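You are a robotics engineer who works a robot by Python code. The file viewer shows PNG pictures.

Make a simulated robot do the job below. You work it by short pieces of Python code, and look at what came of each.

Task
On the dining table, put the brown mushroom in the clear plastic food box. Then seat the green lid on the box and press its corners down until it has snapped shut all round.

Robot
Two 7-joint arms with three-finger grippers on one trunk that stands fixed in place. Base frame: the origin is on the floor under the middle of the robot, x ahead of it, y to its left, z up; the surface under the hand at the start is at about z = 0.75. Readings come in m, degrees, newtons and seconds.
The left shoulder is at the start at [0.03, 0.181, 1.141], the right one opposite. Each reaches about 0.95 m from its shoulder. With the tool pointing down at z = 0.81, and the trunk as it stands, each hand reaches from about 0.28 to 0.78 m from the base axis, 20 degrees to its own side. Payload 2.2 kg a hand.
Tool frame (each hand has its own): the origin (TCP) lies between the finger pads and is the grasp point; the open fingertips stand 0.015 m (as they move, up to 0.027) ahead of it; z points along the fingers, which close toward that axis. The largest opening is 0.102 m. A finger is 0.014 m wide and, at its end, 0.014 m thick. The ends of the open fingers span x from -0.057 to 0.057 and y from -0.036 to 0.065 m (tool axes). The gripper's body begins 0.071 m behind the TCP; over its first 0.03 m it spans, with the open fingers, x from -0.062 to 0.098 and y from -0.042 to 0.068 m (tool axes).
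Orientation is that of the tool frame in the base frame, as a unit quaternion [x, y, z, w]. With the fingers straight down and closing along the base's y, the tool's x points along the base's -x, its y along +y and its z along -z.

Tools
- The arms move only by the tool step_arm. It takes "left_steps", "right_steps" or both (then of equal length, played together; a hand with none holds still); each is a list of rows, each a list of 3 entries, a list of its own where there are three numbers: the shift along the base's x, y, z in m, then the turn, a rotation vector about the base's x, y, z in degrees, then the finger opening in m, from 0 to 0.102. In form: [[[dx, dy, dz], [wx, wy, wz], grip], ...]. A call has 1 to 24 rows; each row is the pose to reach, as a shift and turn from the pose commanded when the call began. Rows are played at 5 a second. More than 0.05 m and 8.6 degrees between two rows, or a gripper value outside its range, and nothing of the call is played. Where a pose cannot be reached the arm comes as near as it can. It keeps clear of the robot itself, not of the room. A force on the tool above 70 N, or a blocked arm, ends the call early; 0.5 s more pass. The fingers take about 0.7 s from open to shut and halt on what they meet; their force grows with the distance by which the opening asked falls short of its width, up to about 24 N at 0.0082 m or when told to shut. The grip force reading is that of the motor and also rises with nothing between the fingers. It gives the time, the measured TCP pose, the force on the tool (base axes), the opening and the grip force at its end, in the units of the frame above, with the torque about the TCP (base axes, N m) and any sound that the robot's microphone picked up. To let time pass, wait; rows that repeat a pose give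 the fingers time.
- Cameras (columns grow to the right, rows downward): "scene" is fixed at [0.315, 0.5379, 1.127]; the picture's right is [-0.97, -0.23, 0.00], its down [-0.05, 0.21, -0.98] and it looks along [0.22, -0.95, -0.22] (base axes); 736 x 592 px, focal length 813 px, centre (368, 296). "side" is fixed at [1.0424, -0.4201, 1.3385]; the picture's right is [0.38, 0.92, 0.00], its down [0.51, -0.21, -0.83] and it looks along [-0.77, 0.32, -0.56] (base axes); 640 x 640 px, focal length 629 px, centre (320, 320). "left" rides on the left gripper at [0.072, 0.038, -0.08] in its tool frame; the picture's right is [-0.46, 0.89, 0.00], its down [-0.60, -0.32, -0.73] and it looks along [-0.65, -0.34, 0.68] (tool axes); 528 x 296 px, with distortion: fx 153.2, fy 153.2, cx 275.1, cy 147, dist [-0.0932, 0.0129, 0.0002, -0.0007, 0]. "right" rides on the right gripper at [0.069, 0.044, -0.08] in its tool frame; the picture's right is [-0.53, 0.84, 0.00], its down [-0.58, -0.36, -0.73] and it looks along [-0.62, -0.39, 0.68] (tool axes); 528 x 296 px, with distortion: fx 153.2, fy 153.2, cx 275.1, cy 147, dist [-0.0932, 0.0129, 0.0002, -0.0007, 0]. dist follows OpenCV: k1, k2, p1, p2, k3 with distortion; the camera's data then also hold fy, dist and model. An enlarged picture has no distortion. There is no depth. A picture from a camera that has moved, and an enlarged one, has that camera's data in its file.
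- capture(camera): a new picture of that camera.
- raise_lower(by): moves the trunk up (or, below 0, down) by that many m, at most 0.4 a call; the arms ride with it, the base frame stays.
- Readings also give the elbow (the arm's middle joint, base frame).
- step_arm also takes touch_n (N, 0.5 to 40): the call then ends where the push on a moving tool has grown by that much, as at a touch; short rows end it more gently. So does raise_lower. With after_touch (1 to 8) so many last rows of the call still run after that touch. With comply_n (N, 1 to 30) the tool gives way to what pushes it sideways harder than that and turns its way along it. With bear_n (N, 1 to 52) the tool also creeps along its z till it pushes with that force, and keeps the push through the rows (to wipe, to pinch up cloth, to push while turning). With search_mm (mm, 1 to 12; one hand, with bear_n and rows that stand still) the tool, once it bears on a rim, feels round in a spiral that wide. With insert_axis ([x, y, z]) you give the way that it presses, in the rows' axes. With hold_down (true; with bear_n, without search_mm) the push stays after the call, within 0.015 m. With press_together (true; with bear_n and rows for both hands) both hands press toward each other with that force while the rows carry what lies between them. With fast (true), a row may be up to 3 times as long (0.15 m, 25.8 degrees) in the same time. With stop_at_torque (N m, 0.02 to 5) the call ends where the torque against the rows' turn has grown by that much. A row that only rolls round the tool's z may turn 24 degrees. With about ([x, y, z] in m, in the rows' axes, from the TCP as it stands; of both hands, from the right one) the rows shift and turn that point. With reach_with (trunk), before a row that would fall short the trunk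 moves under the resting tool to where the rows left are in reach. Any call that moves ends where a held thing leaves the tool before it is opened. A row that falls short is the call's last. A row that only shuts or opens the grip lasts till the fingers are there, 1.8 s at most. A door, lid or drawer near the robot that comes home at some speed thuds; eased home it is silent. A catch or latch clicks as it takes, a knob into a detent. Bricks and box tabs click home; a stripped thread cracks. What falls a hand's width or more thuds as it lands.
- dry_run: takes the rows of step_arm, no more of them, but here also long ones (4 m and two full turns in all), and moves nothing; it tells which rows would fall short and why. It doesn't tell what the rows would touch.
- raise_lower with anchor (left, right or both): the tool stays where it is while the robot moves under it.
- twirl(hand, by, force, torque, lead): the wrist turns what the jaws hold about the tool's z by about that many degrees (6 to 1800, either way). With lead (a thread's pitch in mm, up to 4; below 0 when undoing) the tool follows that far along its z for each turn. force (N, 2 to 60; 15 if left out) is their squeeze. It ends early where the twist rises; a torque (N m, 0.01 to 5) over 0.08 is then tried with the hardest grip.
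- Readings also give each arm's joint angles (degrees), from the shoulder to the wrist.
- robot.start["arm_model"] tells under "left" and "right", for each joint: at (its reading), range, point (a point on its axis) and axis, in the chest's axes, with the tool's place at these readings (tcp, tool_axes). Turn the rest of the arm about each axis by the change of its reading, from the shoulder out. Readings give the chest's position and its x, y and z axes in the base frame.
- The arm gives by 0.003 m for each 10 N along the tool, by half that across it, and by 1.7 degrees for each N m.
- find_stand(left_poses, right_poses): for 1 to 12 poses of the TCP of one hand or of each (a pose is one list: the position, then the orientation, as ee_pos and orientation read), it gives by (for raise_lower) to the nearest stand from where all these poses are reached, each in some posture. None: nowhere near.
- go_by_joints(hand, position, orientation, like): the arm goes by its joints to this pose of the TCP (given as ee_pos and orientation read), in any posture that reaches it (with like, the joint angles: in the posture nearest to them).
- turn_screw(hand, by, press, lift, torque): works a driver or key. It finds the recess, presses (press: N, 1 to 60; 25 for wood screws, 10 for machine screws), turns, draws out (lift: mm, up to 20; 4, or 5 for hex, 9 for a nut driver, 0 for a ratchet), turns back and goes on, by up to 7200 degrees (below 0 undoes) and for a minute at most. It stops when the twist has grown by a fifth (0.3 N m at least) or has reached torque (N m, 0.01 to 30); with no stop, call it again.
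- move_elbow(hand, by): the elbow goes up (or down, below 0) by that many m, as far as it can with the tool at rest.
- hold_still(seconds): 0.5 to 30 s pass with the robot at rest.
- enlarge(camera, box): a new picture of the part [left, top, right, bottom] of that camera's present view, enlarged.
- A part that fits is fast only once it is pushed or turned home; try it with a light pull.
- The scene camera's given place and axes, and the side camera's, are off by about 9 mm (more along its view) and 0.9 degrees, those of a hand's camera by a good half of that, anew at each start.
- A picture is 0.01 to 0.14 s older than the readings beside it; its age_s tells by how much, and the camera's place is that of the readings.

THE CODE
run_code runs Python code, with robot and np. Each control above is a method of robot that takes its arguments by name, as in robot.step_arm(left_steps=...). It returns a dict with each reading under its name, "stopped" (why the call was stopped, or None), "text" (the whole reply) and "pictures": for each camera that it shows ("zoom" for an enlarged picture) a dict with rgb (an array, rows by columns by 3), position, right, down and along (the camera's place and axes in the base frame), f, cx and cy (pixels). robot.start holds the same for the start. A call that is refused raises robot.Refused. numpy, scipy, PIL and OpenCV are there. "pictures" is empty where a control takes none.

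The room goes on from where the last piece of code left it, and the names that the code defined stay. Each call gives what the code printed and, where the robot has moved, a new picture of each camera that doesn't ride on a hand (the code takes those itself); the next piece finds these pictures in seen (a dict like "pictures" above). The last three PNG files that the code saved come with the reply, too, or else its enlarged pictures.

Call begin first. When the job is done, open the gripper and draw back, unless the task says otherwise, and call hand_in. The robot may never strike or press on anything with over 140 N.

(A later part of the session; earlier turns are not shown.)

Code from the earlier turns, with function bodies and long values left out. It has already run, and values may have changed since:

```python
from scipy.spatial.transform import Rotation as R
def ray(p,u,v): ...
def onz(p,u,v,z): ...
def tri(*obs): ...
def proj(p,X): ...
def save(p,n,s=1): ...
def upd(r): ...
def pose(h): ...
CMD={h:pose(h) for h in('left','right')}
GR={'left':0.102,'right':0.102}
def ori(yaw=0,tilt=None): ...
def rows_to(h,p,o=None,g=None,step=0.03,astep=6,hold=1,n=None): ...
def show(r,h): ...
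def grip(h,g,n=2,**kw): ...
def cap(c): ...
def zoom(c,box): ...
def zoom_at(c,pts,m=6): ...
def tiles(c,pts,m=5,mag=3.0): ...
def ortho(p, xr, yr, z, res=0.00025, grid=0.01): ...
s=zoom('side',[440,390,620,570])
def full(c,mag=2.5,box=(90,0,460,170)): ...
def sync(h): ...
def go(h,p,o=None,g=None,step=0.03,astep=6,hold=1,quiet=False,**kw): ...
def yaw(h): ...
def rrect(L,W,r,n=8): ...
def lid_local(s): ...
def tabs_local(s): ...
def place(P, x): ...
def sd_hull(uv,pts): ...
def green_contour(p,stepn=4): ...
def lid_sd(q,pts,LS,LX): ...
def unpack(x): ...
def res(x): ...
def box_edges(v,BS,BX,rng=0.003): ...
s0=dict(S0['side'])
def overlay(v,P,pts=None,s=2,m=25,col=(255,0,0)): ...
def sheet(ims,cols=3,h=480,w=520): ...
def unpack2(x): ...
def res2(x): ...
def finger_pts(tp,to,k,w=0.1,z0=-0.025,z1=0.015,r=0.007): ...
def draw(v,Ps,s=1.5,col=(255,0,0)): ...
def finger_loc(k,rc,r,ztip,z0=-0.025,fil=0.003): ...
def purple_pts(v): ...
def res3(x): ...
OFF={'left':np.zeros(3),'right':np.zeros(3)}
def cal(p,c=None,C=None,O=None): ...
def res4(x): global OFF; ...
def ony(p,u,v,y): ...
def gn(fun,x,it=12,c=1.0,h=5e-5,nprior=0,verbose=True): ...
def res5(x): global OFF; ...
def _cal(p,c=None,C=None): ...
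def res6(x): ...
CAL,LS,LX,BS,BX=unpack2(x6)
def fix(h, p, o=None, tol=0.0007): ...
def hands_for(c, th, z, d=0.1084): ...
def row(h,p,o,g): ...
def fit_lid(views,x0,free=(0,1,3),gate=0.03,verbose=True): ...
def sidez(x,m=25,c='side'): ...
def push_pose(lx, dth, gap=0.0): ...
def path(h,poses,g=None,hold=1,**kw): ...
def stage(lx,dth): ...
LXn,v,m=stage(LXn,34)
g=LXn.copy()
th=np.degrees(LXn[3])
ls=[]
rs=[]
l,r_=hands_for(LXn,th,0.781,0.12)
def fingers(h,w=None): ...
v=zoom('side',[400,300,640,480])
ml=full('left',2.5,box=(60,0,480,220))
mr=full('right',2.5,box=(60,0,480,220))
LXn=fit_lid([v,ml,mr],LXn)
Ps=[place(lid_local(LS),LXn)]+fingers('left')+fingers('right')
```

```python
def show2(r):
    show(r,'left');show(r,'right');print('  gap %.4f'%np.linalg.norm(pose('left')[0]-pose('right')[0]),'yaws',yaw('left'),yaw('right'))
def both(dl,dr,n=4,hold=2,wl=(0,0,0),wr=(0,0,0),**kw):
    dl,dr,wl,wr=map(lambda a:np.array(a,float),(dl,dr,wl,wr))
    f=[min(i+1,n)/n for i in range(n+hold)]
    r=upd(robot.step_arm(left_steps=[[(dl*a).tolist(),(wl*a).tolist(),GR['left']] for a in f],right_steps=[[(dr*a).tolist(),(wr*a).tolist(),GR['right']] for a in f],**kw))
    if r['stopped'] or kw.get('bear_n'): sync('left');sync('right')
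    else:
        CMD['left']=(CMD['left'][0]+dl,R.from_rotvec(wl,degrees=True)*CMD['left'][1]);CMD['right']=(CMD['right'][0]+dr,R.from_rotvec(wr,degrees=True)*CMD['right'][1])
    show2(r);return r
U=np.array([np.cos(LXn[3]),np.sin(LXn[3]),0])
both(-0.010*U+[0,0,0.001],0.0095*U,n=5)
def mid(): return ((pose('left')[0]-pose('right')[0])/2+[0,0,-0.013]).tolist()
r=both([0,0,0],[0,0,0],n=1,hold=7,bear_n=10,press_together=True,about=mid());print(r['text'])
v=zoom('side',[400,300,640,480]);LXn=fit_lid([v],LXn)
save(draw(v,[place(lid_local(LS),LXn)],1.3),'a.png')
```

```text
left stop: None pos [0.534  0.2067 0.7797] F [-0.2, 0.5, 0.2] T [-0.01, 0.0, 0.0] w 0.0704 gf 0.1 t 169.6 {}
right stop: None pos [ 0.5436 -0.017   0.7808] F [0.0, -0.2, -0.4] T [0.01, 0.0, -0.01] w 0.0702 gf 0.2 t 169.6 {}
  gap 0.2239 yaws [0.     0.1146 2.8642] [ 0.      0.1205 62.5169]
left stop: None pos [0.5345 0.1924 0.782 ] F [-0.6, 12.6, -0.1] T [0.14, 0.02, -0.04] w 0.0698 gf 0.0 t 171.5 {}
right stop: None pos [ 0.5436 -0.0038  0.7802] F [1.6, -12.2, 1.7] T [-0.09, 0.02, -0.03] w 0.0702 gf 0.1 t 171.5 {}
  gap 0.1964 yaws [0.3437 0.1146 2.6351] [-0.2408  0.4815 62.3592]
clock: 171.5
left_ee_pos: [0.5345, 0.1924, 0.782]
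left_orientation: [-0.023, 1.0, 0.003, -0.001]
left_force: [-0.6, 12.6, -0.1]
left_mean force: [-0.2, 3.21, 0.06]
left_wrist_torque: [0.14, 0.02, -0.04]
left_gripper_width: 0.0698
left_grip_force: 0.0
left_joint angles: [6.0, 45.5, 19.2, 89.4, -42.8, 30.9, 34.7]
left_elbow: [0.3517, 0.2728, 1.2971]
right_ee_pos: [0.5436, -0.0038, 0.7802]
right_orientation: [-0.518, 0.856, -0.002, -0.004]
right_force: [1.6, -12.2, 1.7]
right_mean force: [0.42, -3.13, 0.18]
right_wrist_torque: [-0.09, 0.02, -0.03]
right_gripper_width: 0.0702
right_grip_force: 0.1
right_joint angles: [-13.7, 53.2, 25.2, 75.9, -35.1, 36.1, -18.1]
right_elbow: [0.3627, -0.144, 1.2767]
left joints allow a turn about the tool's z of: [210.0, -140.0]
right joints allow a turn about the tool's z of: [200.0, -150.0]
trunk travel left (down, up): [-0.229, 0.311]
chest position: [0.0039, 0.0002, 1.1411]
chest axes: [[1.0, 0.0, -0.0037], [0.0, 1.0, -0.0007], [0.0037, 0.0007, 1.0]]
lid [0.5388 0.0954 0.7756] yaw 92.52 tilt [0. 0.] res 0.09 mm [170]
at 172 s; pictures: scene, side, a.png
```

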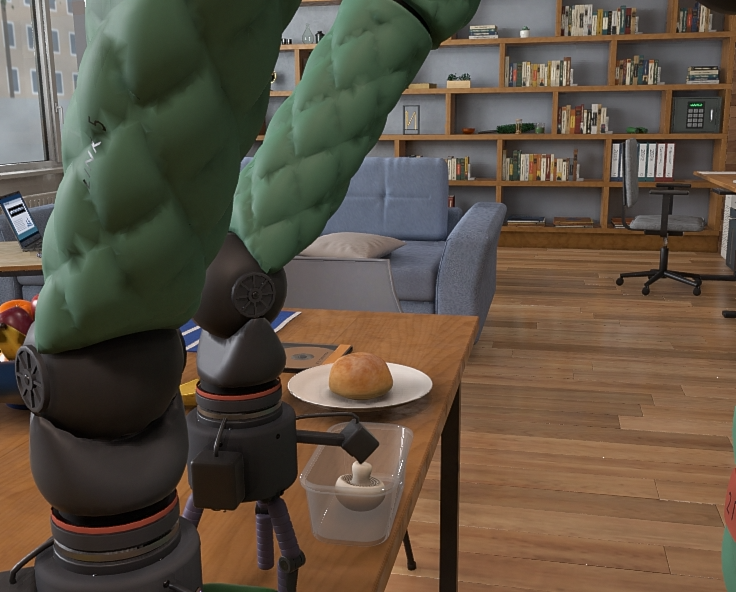

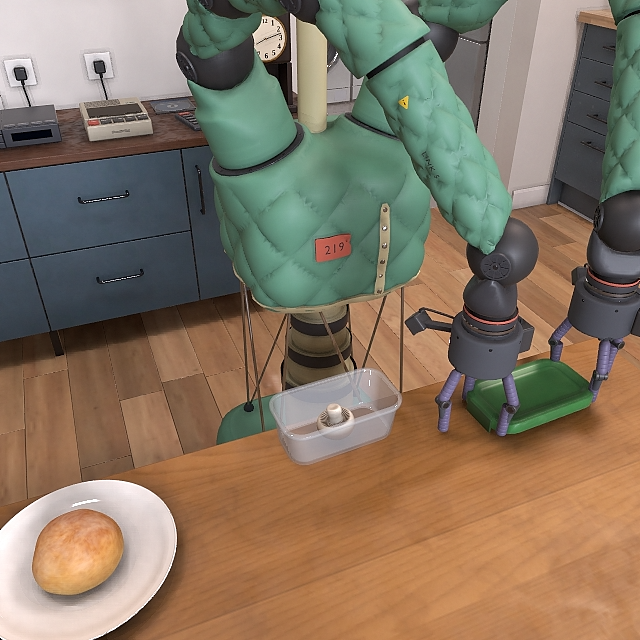

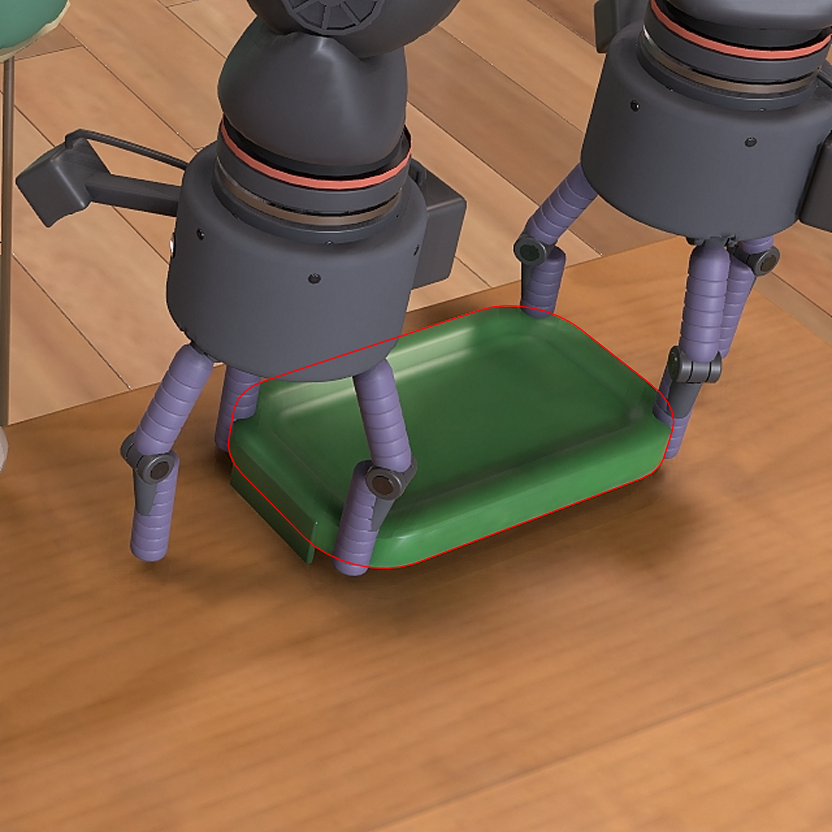

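```python
ml=full('left',3,box=(130,40,330,200));mr=full('right',3,box=(220,40,420,200))
v1=zoom('side',[470,385,530,445]);v2=zoom('side',[540,335,620,415])
save(sheet([draw(v1,fingers('right'),1),draw(v2,fingers('left'),1)],cols=2,h=640,w=640),'a.png')
save(sheet([draw(ml,fingers('left'),1.5),draw(mr,fingers('right'),1.5)],cols=2,h=700,w=850),'b.png')
Rl=R.from_euler('z',LXn[3])
for h in('left','right'):
    print(h,[Rl.inv().apply(P.mean(0)-LXn[:3]) for P in fingers(h)])
```

```text
left [array([ 0.1398,  0.0005, -0.0059]), array([ 0.0749, -0.0371, -0.0063]), array([ 0.0748,  0.0379, -0.0062])]
right [array([-0.0769,  0.0368, -0.009 ]), array([-0.0772, -0.0382, -0.0094]), array([-0.142 , -0.0005, -0.0087])]
at 172 s; pictures: a.png, b.png
```

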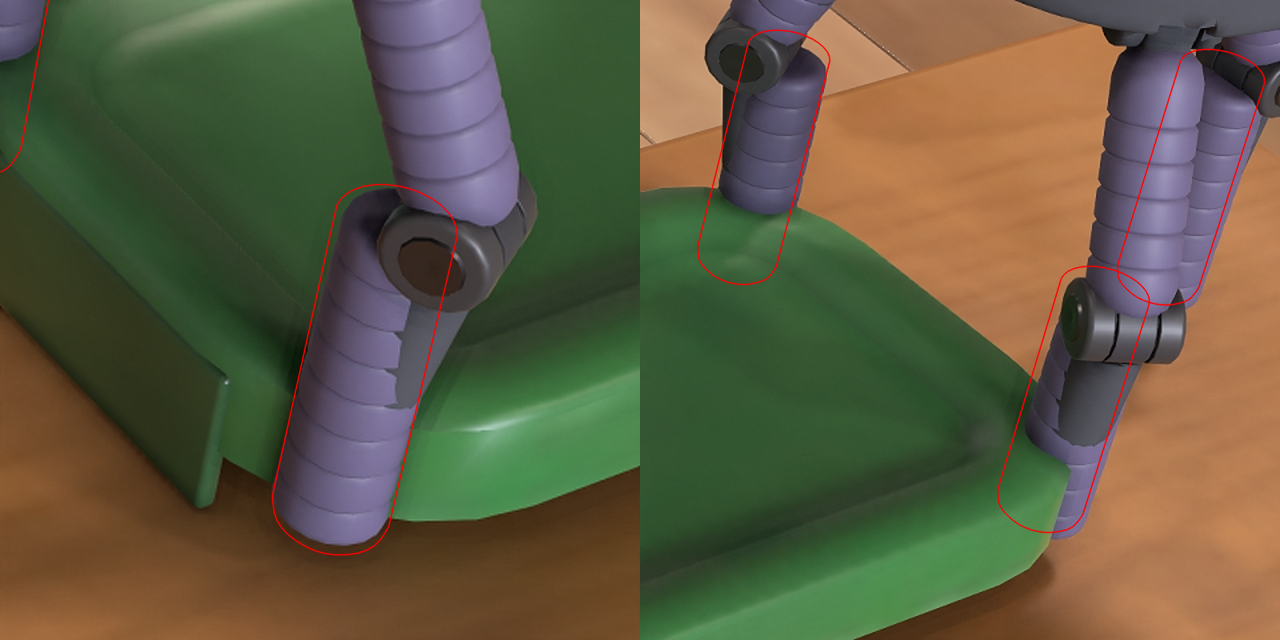

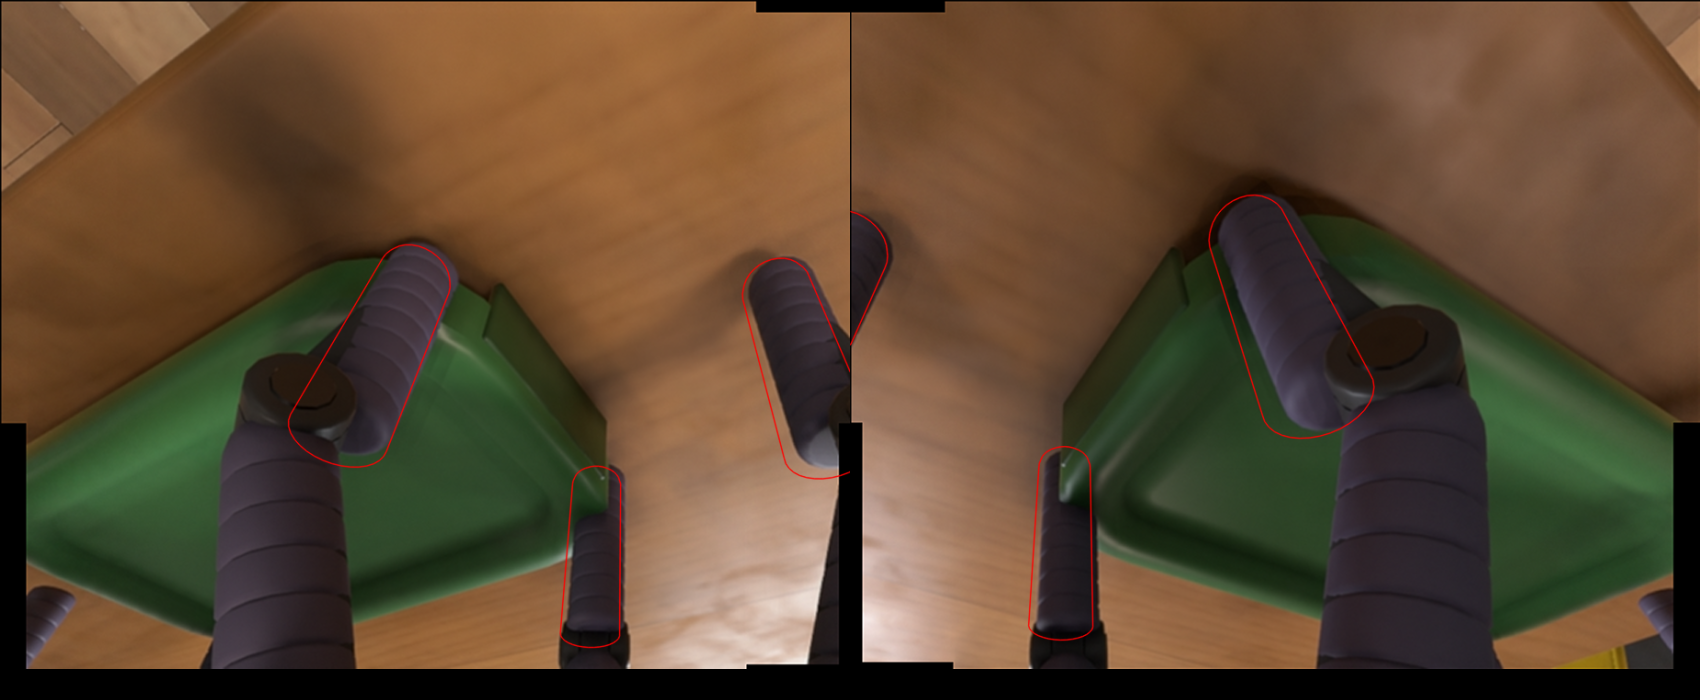

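```python
r=upd(robot.hold_still(seconds=0.6));show2(r)
r=both([0,0,0.015],[0,0,0.015],n=5,hold=2,bear_n=10,press_together=True,about=mid())
v=zoom('side',[400,290,640,470]);ml=full('left',2.5,box=(60,40,330,220));mr=full('right',2.5,box=(220,40,490,220))
g=LXn.copy();g[2]+=0.015
LXh=fit_lid([v,ml,mr],g,free=range(6),gate=0.015)
save(draw(v,[place(lid_local(LS),LXh)],1.3),'a.png')
save(sheet([draw(a,[place(lid_local(LS),LXh)],1.3) for a in(ml,mr)],cols=2,h=600,w=850),'b.png')
```

```text
left stop: None pos [0.5345 0.1924 0.782 ] F [-1.6, 11.7, 1.0] T [0.1, 0.02, -0.07] w 0.0698 gf 0.0 t 172.1 {}
right stop: None pos [ 0.5436 -0.0038  0.7802] F [1.2, -10.8, 1.7] T [-0.08, 0.03, -0.02] w 0.0702 gf 0.1 t 172.1 {}
  gap 0.1964 yaws [0.3437 0.1146 2.6351] [-0.2408  0.4815 62.3592]
left stop: None pos [0.5339 0.1935 0.7971] F [-1.2, 10.2, -0.6] T [0.13, 0.02, -0.04] w 0.0698 gf 0.0 t 173.7 {}
right stop: None pos [ 0.5432 -0.002   0.7951] F [1.2, -10.1, 0.0] T [-0.08, -0.03, -0.02] w 0.0702 gf 0.1 t 173.7 {}
  gap 0.1957 yaws [0.3437 0.1146 2.6351] [-0.2408  0.4815 62.3592]
lid [0.5382 0.0942 0.7896] yaw 92.26 tilt [-0.08  0.4 ] res 0.36 mm [175, 172, 185]
at 174 s; pictures: scene, side, a.png, b.png
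```

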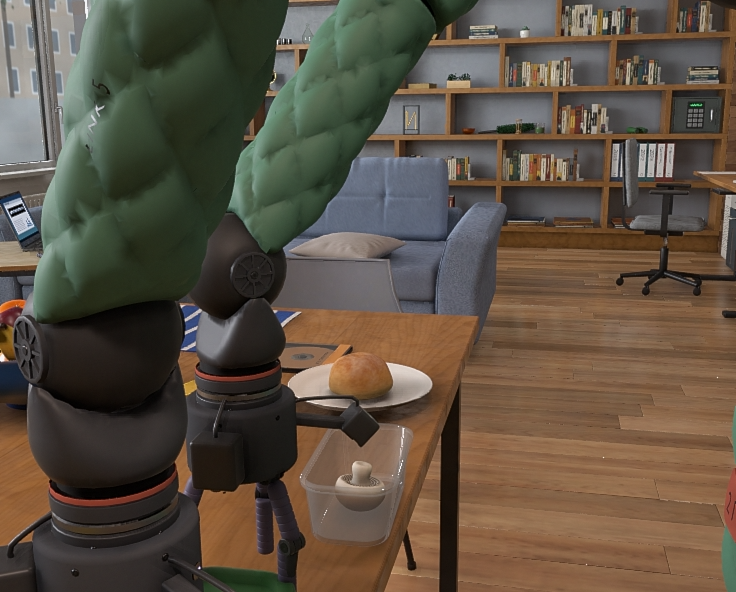

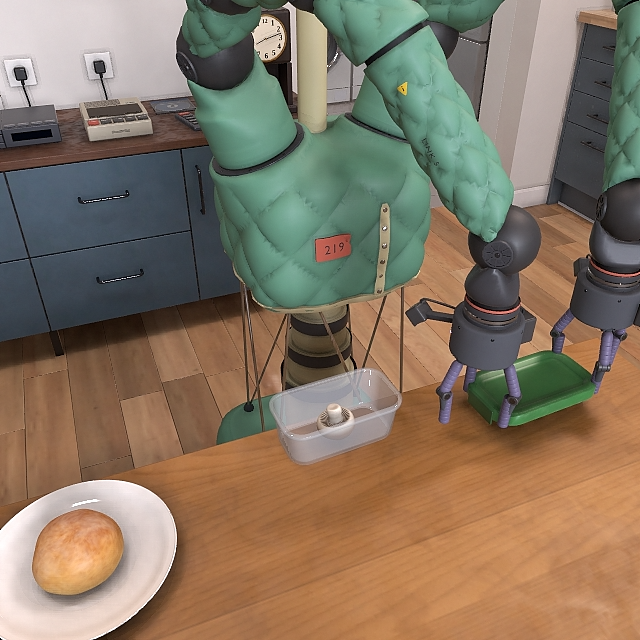

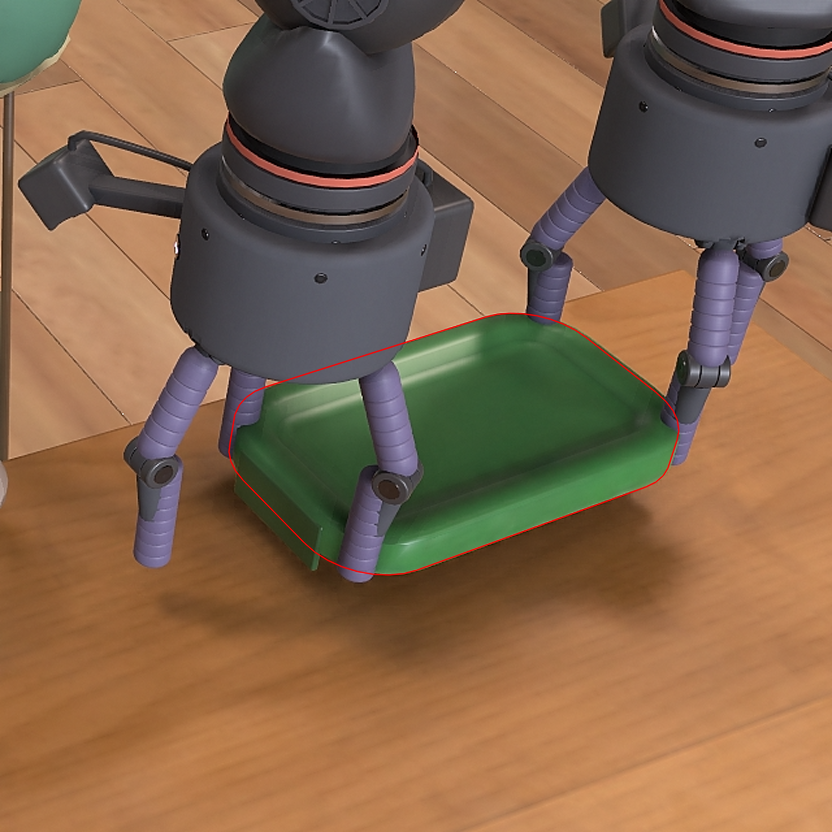

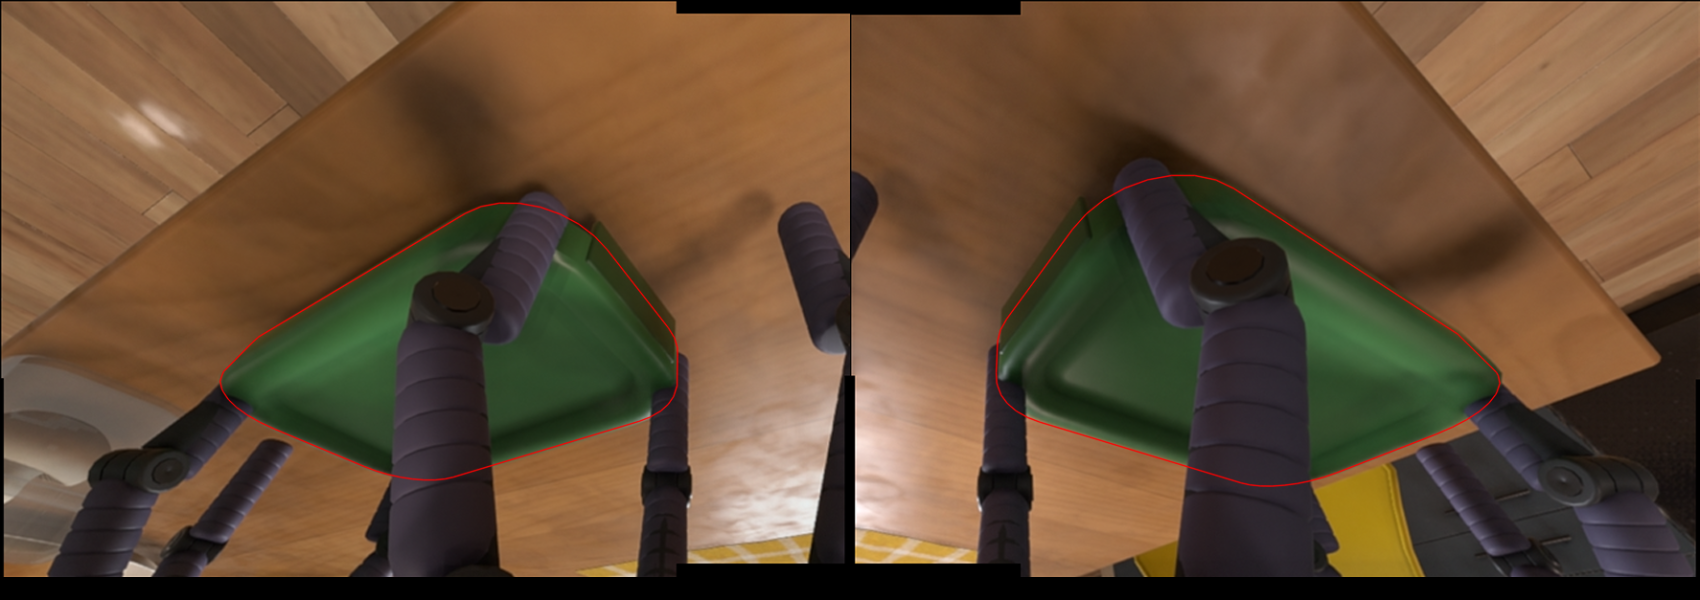

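```python
def carry(d,n,w=(0,0,0),hold=2,F=10): return both(d,d,n=n,hold=hold,wl=w,wr=w,bear_n=F,press_together=True,about=mid())
def okhold(r): return (not r['stopped']) and r['left_force'][1]>5 and r['right_force'][1]<-5
r=carry([0,0,0.066],10)
if okhold(r): r=carry([-0.022,-0.135,0],16)
if okhold(r): r=carry([-0.022,-0.135,0],16)
g=LXh.copy();g[:3]+=[-0.044,-0.27,0.066]
def look(g,free=range(6),gate=0.015):
    global v,s,ml,mr
    v=zoom('side',[230,290,450,490]);s=zoom('scene',[260,340,460,570]);ml=full('left',2.5,box=(60,20,330,220));mr=full('right',2.5,box=(220,20,490,220))
    return fit_lid([v,s,ml,mr],g,free=free,gate=gate)
def pics(x):
    Ps=[place(lid_local(LS),x),place(lid_local(BS),BX)]
    save(sheet([draw(a,Ps,1.3) for a in(v,s)],cols=2,h=800,w=850),'a.png')
    save(sheet([draw(a,Ps,1.3) for a in(ml,mr)],cols=2,h=650,w=850),'b.png')
LXh=look(g);pics(LXh)
```

```text
left stop: None pos [0.5354 0.1947 0.862 ] F [-1.2, 9.5, -0.2] T [0.15, 0.05, -0.09] w 0.0706 gf 0.0 t 176.3 {}
right stop: None pos [ 0.5431 -0.0024  0.8614] F [1.5, -10.1, -0.4] T [-0.06, -0.02, -0.04] w 0.0702 gf 0.1 t 176.3 {}
  gap 0.1973 yaws [0.4583 0.2291 2.5206] [-0.2409  0.4817 62.2612]
left stop: None pos [0.5134 0.0285 0.8623] F [0.0, 0.2, 0.6] T [-0.01, 0.01, 0.02] w 0.0706 gf 0.1 t 180.3 {}
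right stop: None pos [ 0.5197 -0.1107  0.8626] F [0.5, 0.0, -1.2] T [-0.01, 0.01, 0.02] w 0.0702 gf 0.1 t 180.3 {}
  gap 0.1393 yaws [0.1146 0.2291 2.6351] [ 0.1204  0.3612 62.3594]
lid [ 0.4967 -0.1857  0.8583] yaw 100.30 tilt [ 3.2  -3.19] res 0.47 mm [13, 24]
at 180 s; pictures: scene, side, a.png, b.png
```

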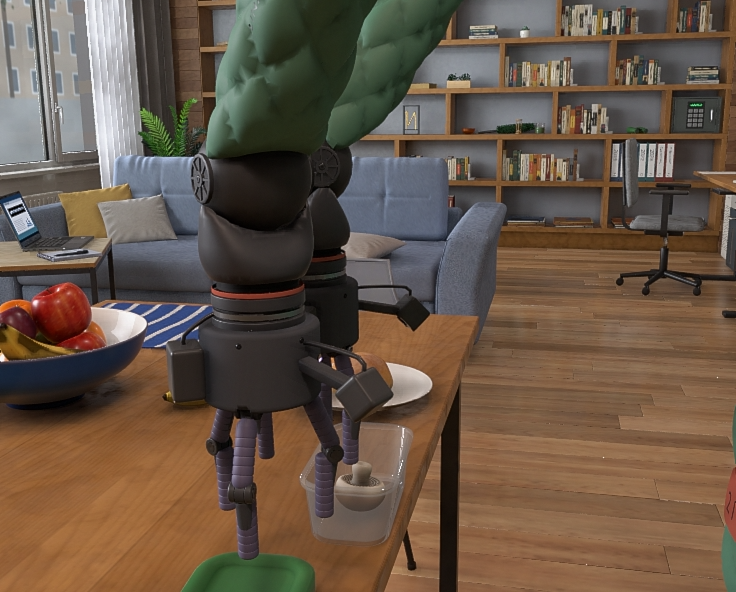

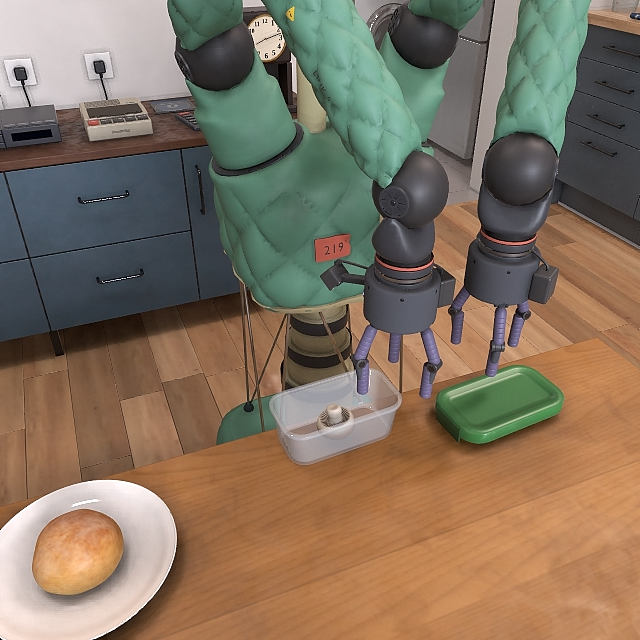

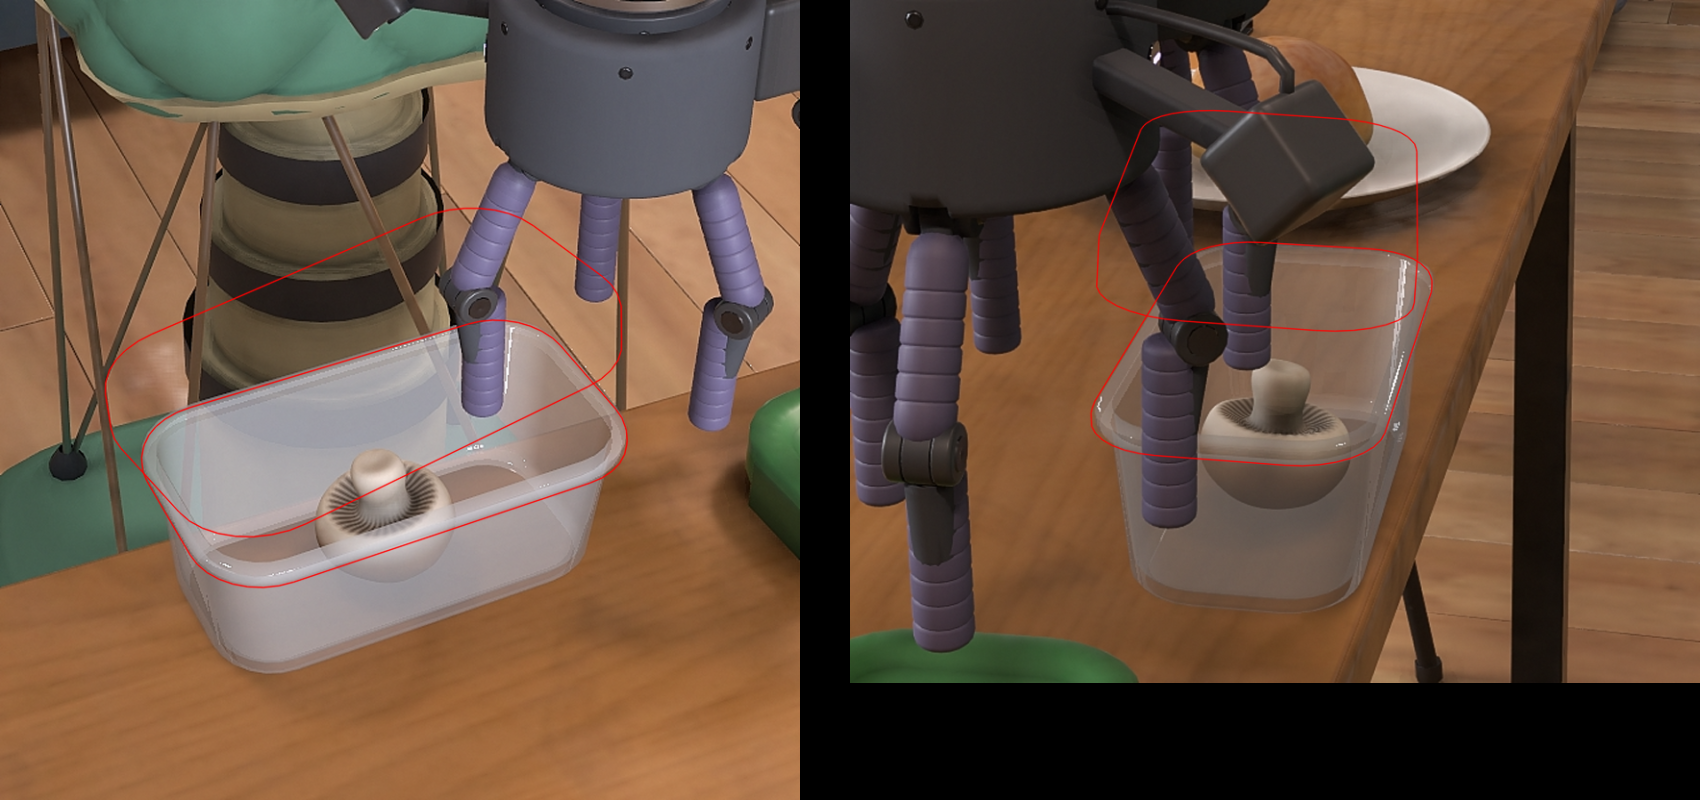

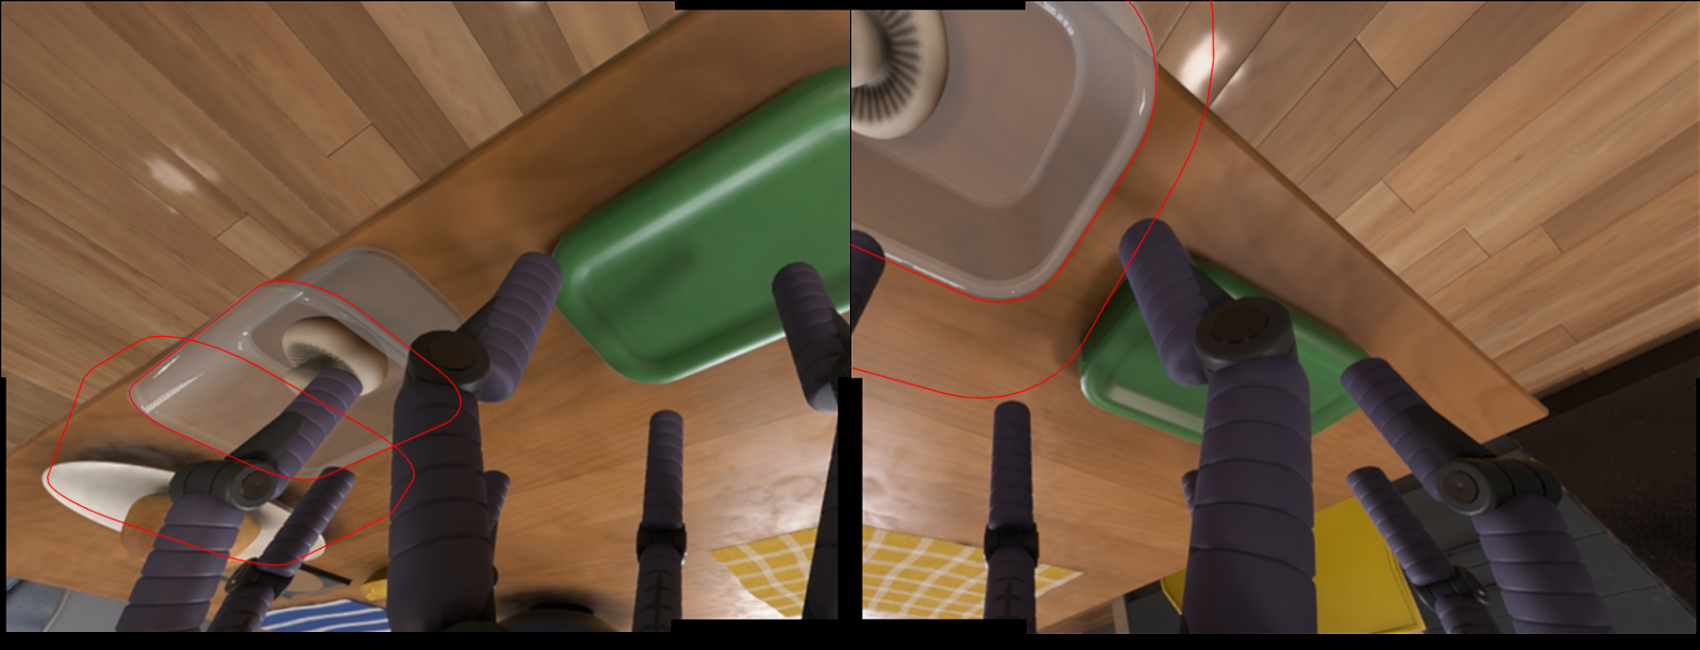

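```python
print(r['text'])
both([0,0.09,0.02],[0,-0.0,0.02],n=6)
g=np.array([0.535,0.04,0.7756,np.radians(95),0,0])
v=sidez(g);LXn=fit_lid([v],g)
ml=full('left',2.5,box=(60,0,480,220));LXn=fit_lid([v,ml],LXn)
save(draw(v,[place(lid_local(LS),LXn)],1),'a.png');save(draw(ml,[place(lid_local(LS),LXn),place(lid_local(BS),BX)],1),'b.png')
```

```text
clock: 180.3
left_ee_pos: [0.5134, 0.0285, 0.8623]
left_orientation: [-0.023, 1.0, 0.001, -0.002]
left_force: [0.0, 0.2, 0.6]
left_mean force: [-0.39, 0.17, -0.3]
left_wrist_torque: [-0.01, 0.01, 0.02]
left_gripper_width: 0.0706
left_grip_force: 0.1
left_joint angles: [-14.9, 41.5, 20.7, 91.0, -33.7, 37.1, 46.4]
left_elbow: [0.3303, 0.174, 1.3491]
right_ee_pos: [0.5197, -0.1107, 0.8626]
right_orientation: [-0.518, 0.856, 0.001, -0.003]
right_force: [0.5, 0.0, -1.2]
right_mean force: [0.1, 0.01, -0.18]
right_wrist_torque: [-0.01, 0.01, 0.02]
right_gripper_width: 0.0702
right_grip_force: 0.1
right_joint angles: [-5.9, 34.5, 25.9, 90.5, -35.0, 36.6, -26.7]
right_elbow: [0.3186, -0.2255, 1.3524]
left joints allow a turn about the tool's z of: [220.0, -130.0]
right joints allow a turn about the tool's z of: [200.0, -140.0]
trunk travel left (down, up): [-0.229, 0.311]
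chest position: [0.0039, -0.0008, 1.1403]
chest axes: [[1.0, 0.0, -0.0036], [0.0, 1.0, 0.0003], [0.0036, -0.0003, 1.0]]
left stop: None pos [0.5138 0.1195 0.8812] F [-0.2, -0.6, 0.4] T [0.01, 0.0, 0.01] w 0.0706 gf 0.1 t 182.5 {}
right stop: None pos [ 0.5194 -0.1091  0.8806] F [-0.2, -0.8, -0.3] T [0.01, -0.02, -0.01] w 0.0702 gf 0.1 t 182.5 {}
  gap 0.2287 yaws [0.1146 0.2291 2.6351] [ 0.1205  0.2411 62.6743]
lid [0.5364 0.0474 0.7756] yaw 94.16 tilt [0. 0.] res 0.12 mm [356]
lid [0.5366 0.0473 0.7756] yaw 94.09 tilt [0. 0.] res 0.19 mm [356, 171]
at 183 s; pictures: scene, side, a.png, b.png
```

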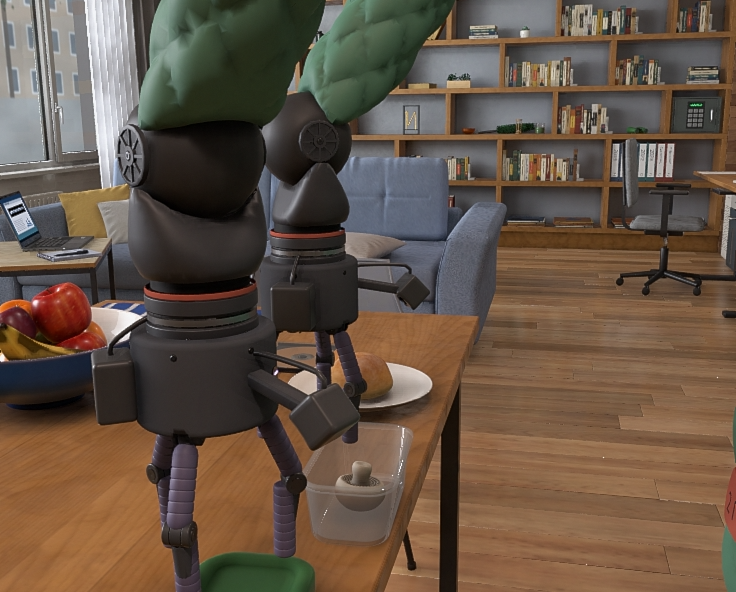

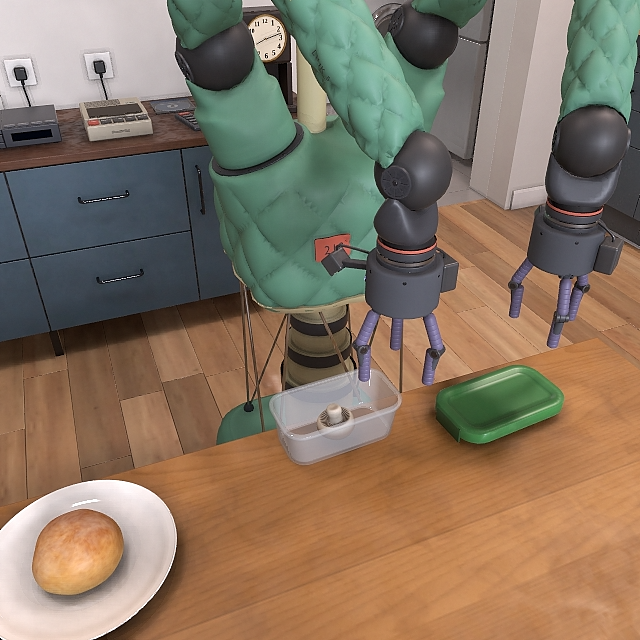

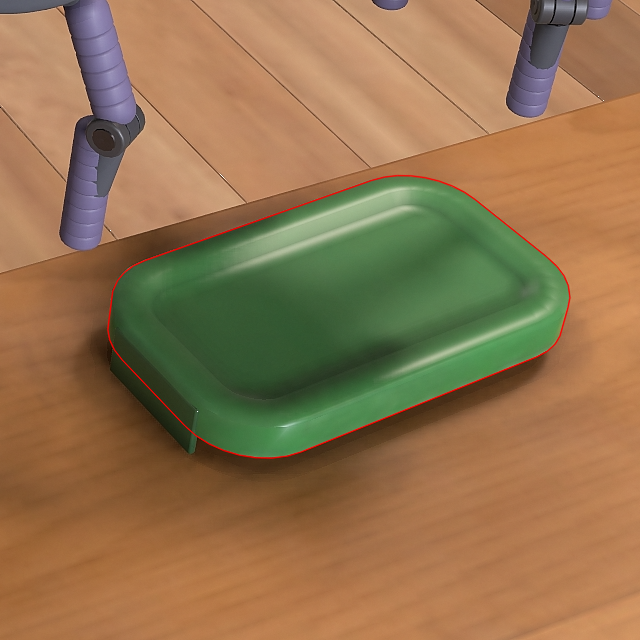

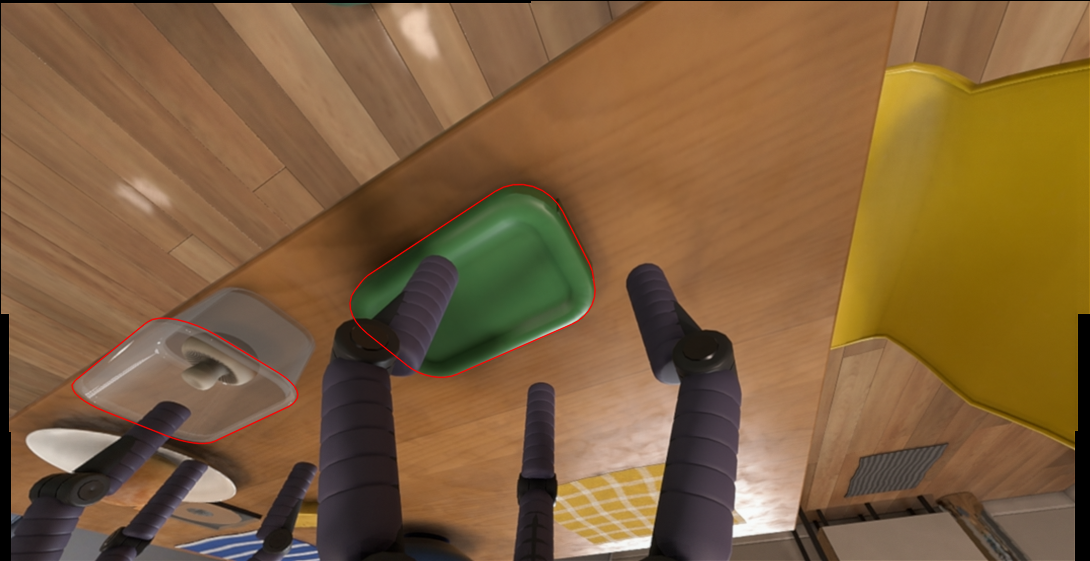

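```python
print('plate edge',[onz(cal(s0),u,v_,0.768) for u,v_ in[(177,540),(160,497),(165,580),(100,480)]])
go('right',[0.56,-0.22,0.93],ori(62.6))
N=np.array([np.cos(np.radians(2.66)),np.sin(np.radians(2.66)),0]);U=np.array([-N[1],N[0],0])
p=np.array([LXn[0],LXn[1],0.78])-(0.0487+0.007+0.026+0.012)*N
go('left',[p[0],p[1],0.87],ori(-27.4),g=0.09);go('left',p+[0,0,0.03],step=0.015);go('left',p,step=0.005,touch_n=4)
go('left',p+(0.012+0.085)*N,step=0.006,touch_n=8)
go('left',CMD['left'][0]-0.01*N,step=0.005);go('left',CMD['left'][0]+[0,0,0.08],step=0.02)
g=LXn.copy();g[:3]+=0.085*N;g[3]=np.radians(92.6)
v=sidez(g);LXn=fit_lid([v],g);save(draw(v,[place(lid_local(LS),LXn)],1),'a.png')
```

```text
plate edge [array([ 0.5913, -0.4033,  0.768 ]), array([ 0.5261, -0.4095,  0.768 ]), array([ 0.6339, -0.4241,  0.768 ]), array([ 0.4738, -0.4704,  0.768 ])]
right stop: None pos [ 0.5612 -0.2177  0.9301] F [0.2, 0.0, 0.0] T [0.0, -0.01, 0.04] w 0.0702 gf 0.1 t 184.1 {}
left stop: None pos [0.4441 0.0423 0.8716] F [-0.6, -0.1, -0.3] T [-0.02, -0.04, 0.01] w 0.0877 gf 0.1 t 186.2 {}
left stop: None pos [0.4417 0.0432 0.8094] F [0.1, -0.2, -0.3] T [0.0, 0.01, -0.01] w 0.0877 gf 0.1 t 187.5 {}
left stop: None pos [0.4428 0.0437 0.7799] F [0.2, -1.2, 0.0] T [0.04, 0.0, -0.04] w 0.0877 gf 0.0 t 189.2 {}
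left stop: None pos [0.5403 0.0475 0.7791] F [0.1, -0.5, 0.3] T [0.04, -0.01, 0.01] w 0.0877 gf 0.0 t 193.8 {}
left stop: None pos [0.5296 0.0481 0.7799] F [0.2, -0.6, 0.5] T [-0.01, 0.0, -0.01] w 0.0877 gf 0.1 t 194.5 {}
left stop: None pos [0.5324 0.0483 0.8589] F [-0.2, -0.6, -0.6] T [0.0, -0.02, -0.03] w 0.0877 gf 0.0 t 195.9 {}
lid [0.6222 0.0513 0.7756] yaw 92.71 tilt [0. 0.] res 0.10 mm [364]
at 196 s; pictures: scene, side, a.png
```

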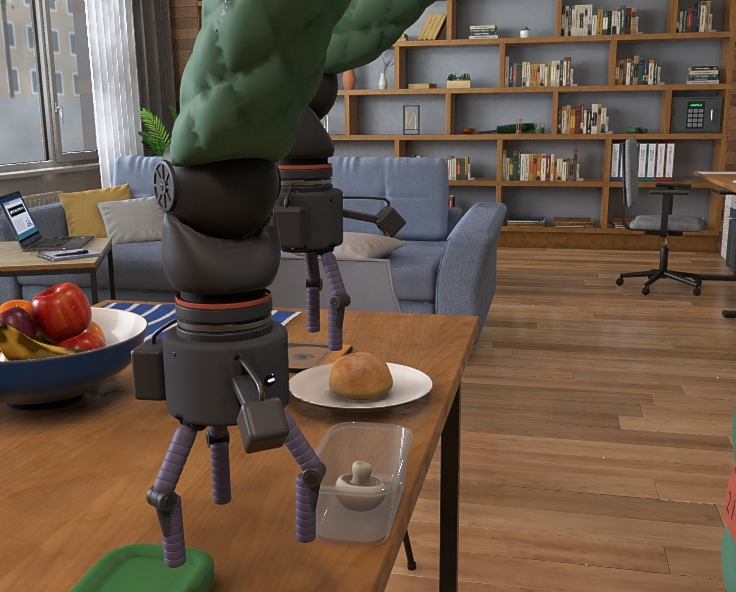

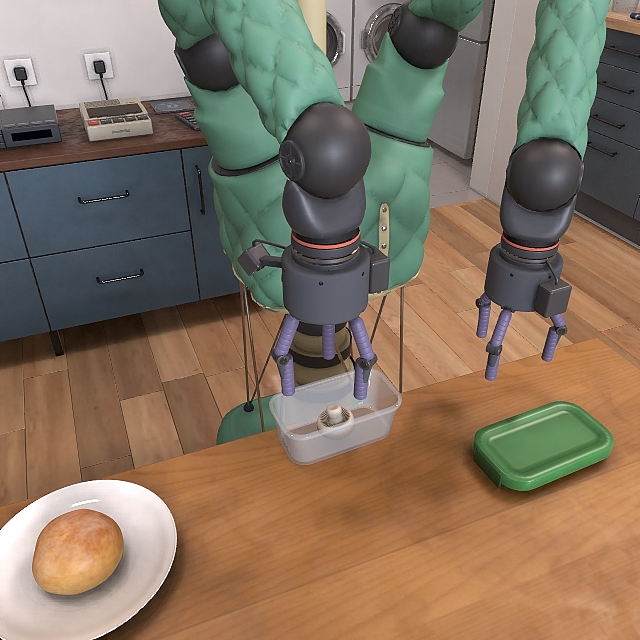

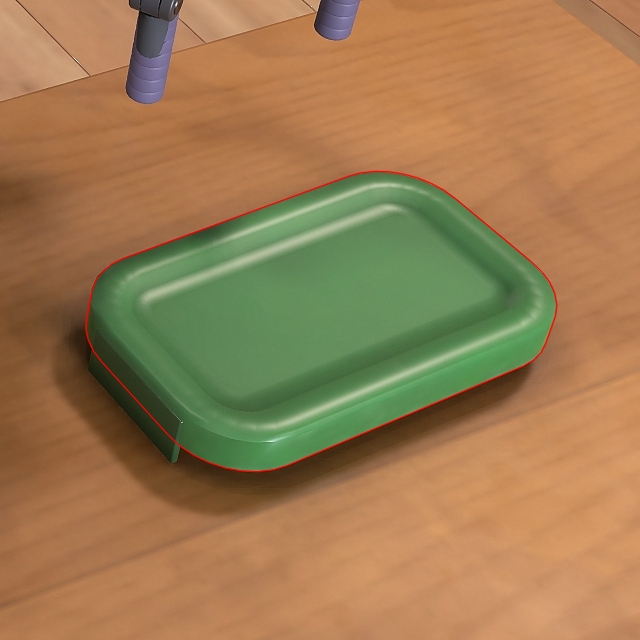

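```python
th=92.66
l,r_=hands_for(LXn,th,0.86,0.118)
go('left',l[0],l[1],g=0.0726);go('right',[r_[0][0],r_[0][1],0.90],r_[1])
l,r_=hands_for(LXn,th,0.812,0.118)
go('left',l[0],l[1],step=0.012);go('right',r_[0],r_[1],step=0.012)
sync('left');sync('right')
l,r_=hands_for(LXn,th,0.7815,0.118)
go('left',l[0]-OFF['left'],l[1],step=0.004,touch_n=4);go('right',r_[0]-OFF['right'],r_[1],step=0.004,touch_n=4)
sync('left');sync('right')
l,r_=hands_for(LXn,th,0.7815,0.102)
both(l[0]-OFF['left']-CMD['left'][0],r_[0]-OFF['right']-CMD['right'][0],n=6)
r=both([0,0,0],[0,0,0],n=1,hold=9,bear_n=22,press_together=True,about=mid())
r=upd(robot.hold_still(seconds=0.6));show2(r)
v=zoom('side',[420,320,640,520]);LXn=fit_lid([v],LXn)
save(draw(v,[place(lid_local(LS),LXn)],1.3),'a.png')
```

```text
left stop: None pos [0.6175 0.1693 0.8596] F [-0.6, -0.5, -0.7] T [0.0, 0.03, -0.02] w 0.0706 gf 0.0 t 197.7 {}
right stop: None pos [ 0.6276 -0.0658  0.8995] F [0.5, -0.6, -0.3] T [0.0, -0.02, -0.02] w 0.0702 gf 0.1 t 199.6 {}
left stop: None pos [0.6174 0.1728 0.8099] F [0.0, -0.2, 0.1] T [-0.01, -0.02, 0.0] w 0.0706 gf 0.0 t 201.2 {}
right stop: None pos [ 0.6275 -0.0631  0.81  ] F [-0.6, 0.0, -0.1] T [0.02, 0.02, 0.01] w 0.0702 gf 0.0 t 203.3 {}
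left stop: None pos [0.6161 0.1685 0.7818] F [0.3, 0.6, 0.3] T [-0.01, 0.03, -0.01] w 0.0706 gf 0.0 t 205.4 {}
right stop: None pos [ 0.6274 -0.0686  0.7833] F [0.2, -0.6, -0.2] T [-0.01, 0.01, 0.0] w 0.0702 gf 0.1 t 207.4 {}
left stop: None pos [0.619  0.1541 0.7808] F [0.5, -0.5, -0.3] T [-0.03, -0.02, -0.03] w 0.0706 gf 0.2 t 209.1 {}
right stop: None pos [ 0.6277 -0.0505  0.782 ] F [0.5, -0.5, 0.2] T [0.0, -0.03, -0.02] w 0.0702 gf 0.1 t 209.1 {}
  gap 0.2048 yaws [0.1146 0.3437 2.6351] [ 0.     -0.241  62.4189]
left stop: None pos [0.6197 0.15   0.7823] F [-1.7, 21.2, 0.5] T [0.21, -0.01, -0.23] w 0.0697 gf 0.0 t 211.3 {}
right stop: None pos [ 0.6281 -0.0447  0.7816] F [2.9, -21.8, -0.5] T [-0.33, 0.0, -0.02] w 0.0703 gf 0.0 t 211.3 {}
  gap 0.1949 yaws [0.802  0.3437 2.6351] [-0.6021  0.1204 62.261 ]
left stop: None pos [0.6197 0.1497 0.7822] F [-1.0, 20.6, 0.0] T [0.2, 0.01, -0.15] w 0.0697 gf 0.1 t 211.9 {}
right stop: None pos [ 0.6282 -0.045   0.7817] F [1.8, -21.2, -1.2] T [-0.28, -0.05, 0.06] w 0.0703 gf 0.0 t 211.9 {}
  gap 0.1949 yaws [0.802  0.3437 2.6351] [-0.6025  0.     62.4184]
lid [0.6245 0.0516 0.7756] yaw 92.71 tilt [0. 0.] res 0.11 mm [203]
at 212 s; pictures: scene, side, a.png
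```

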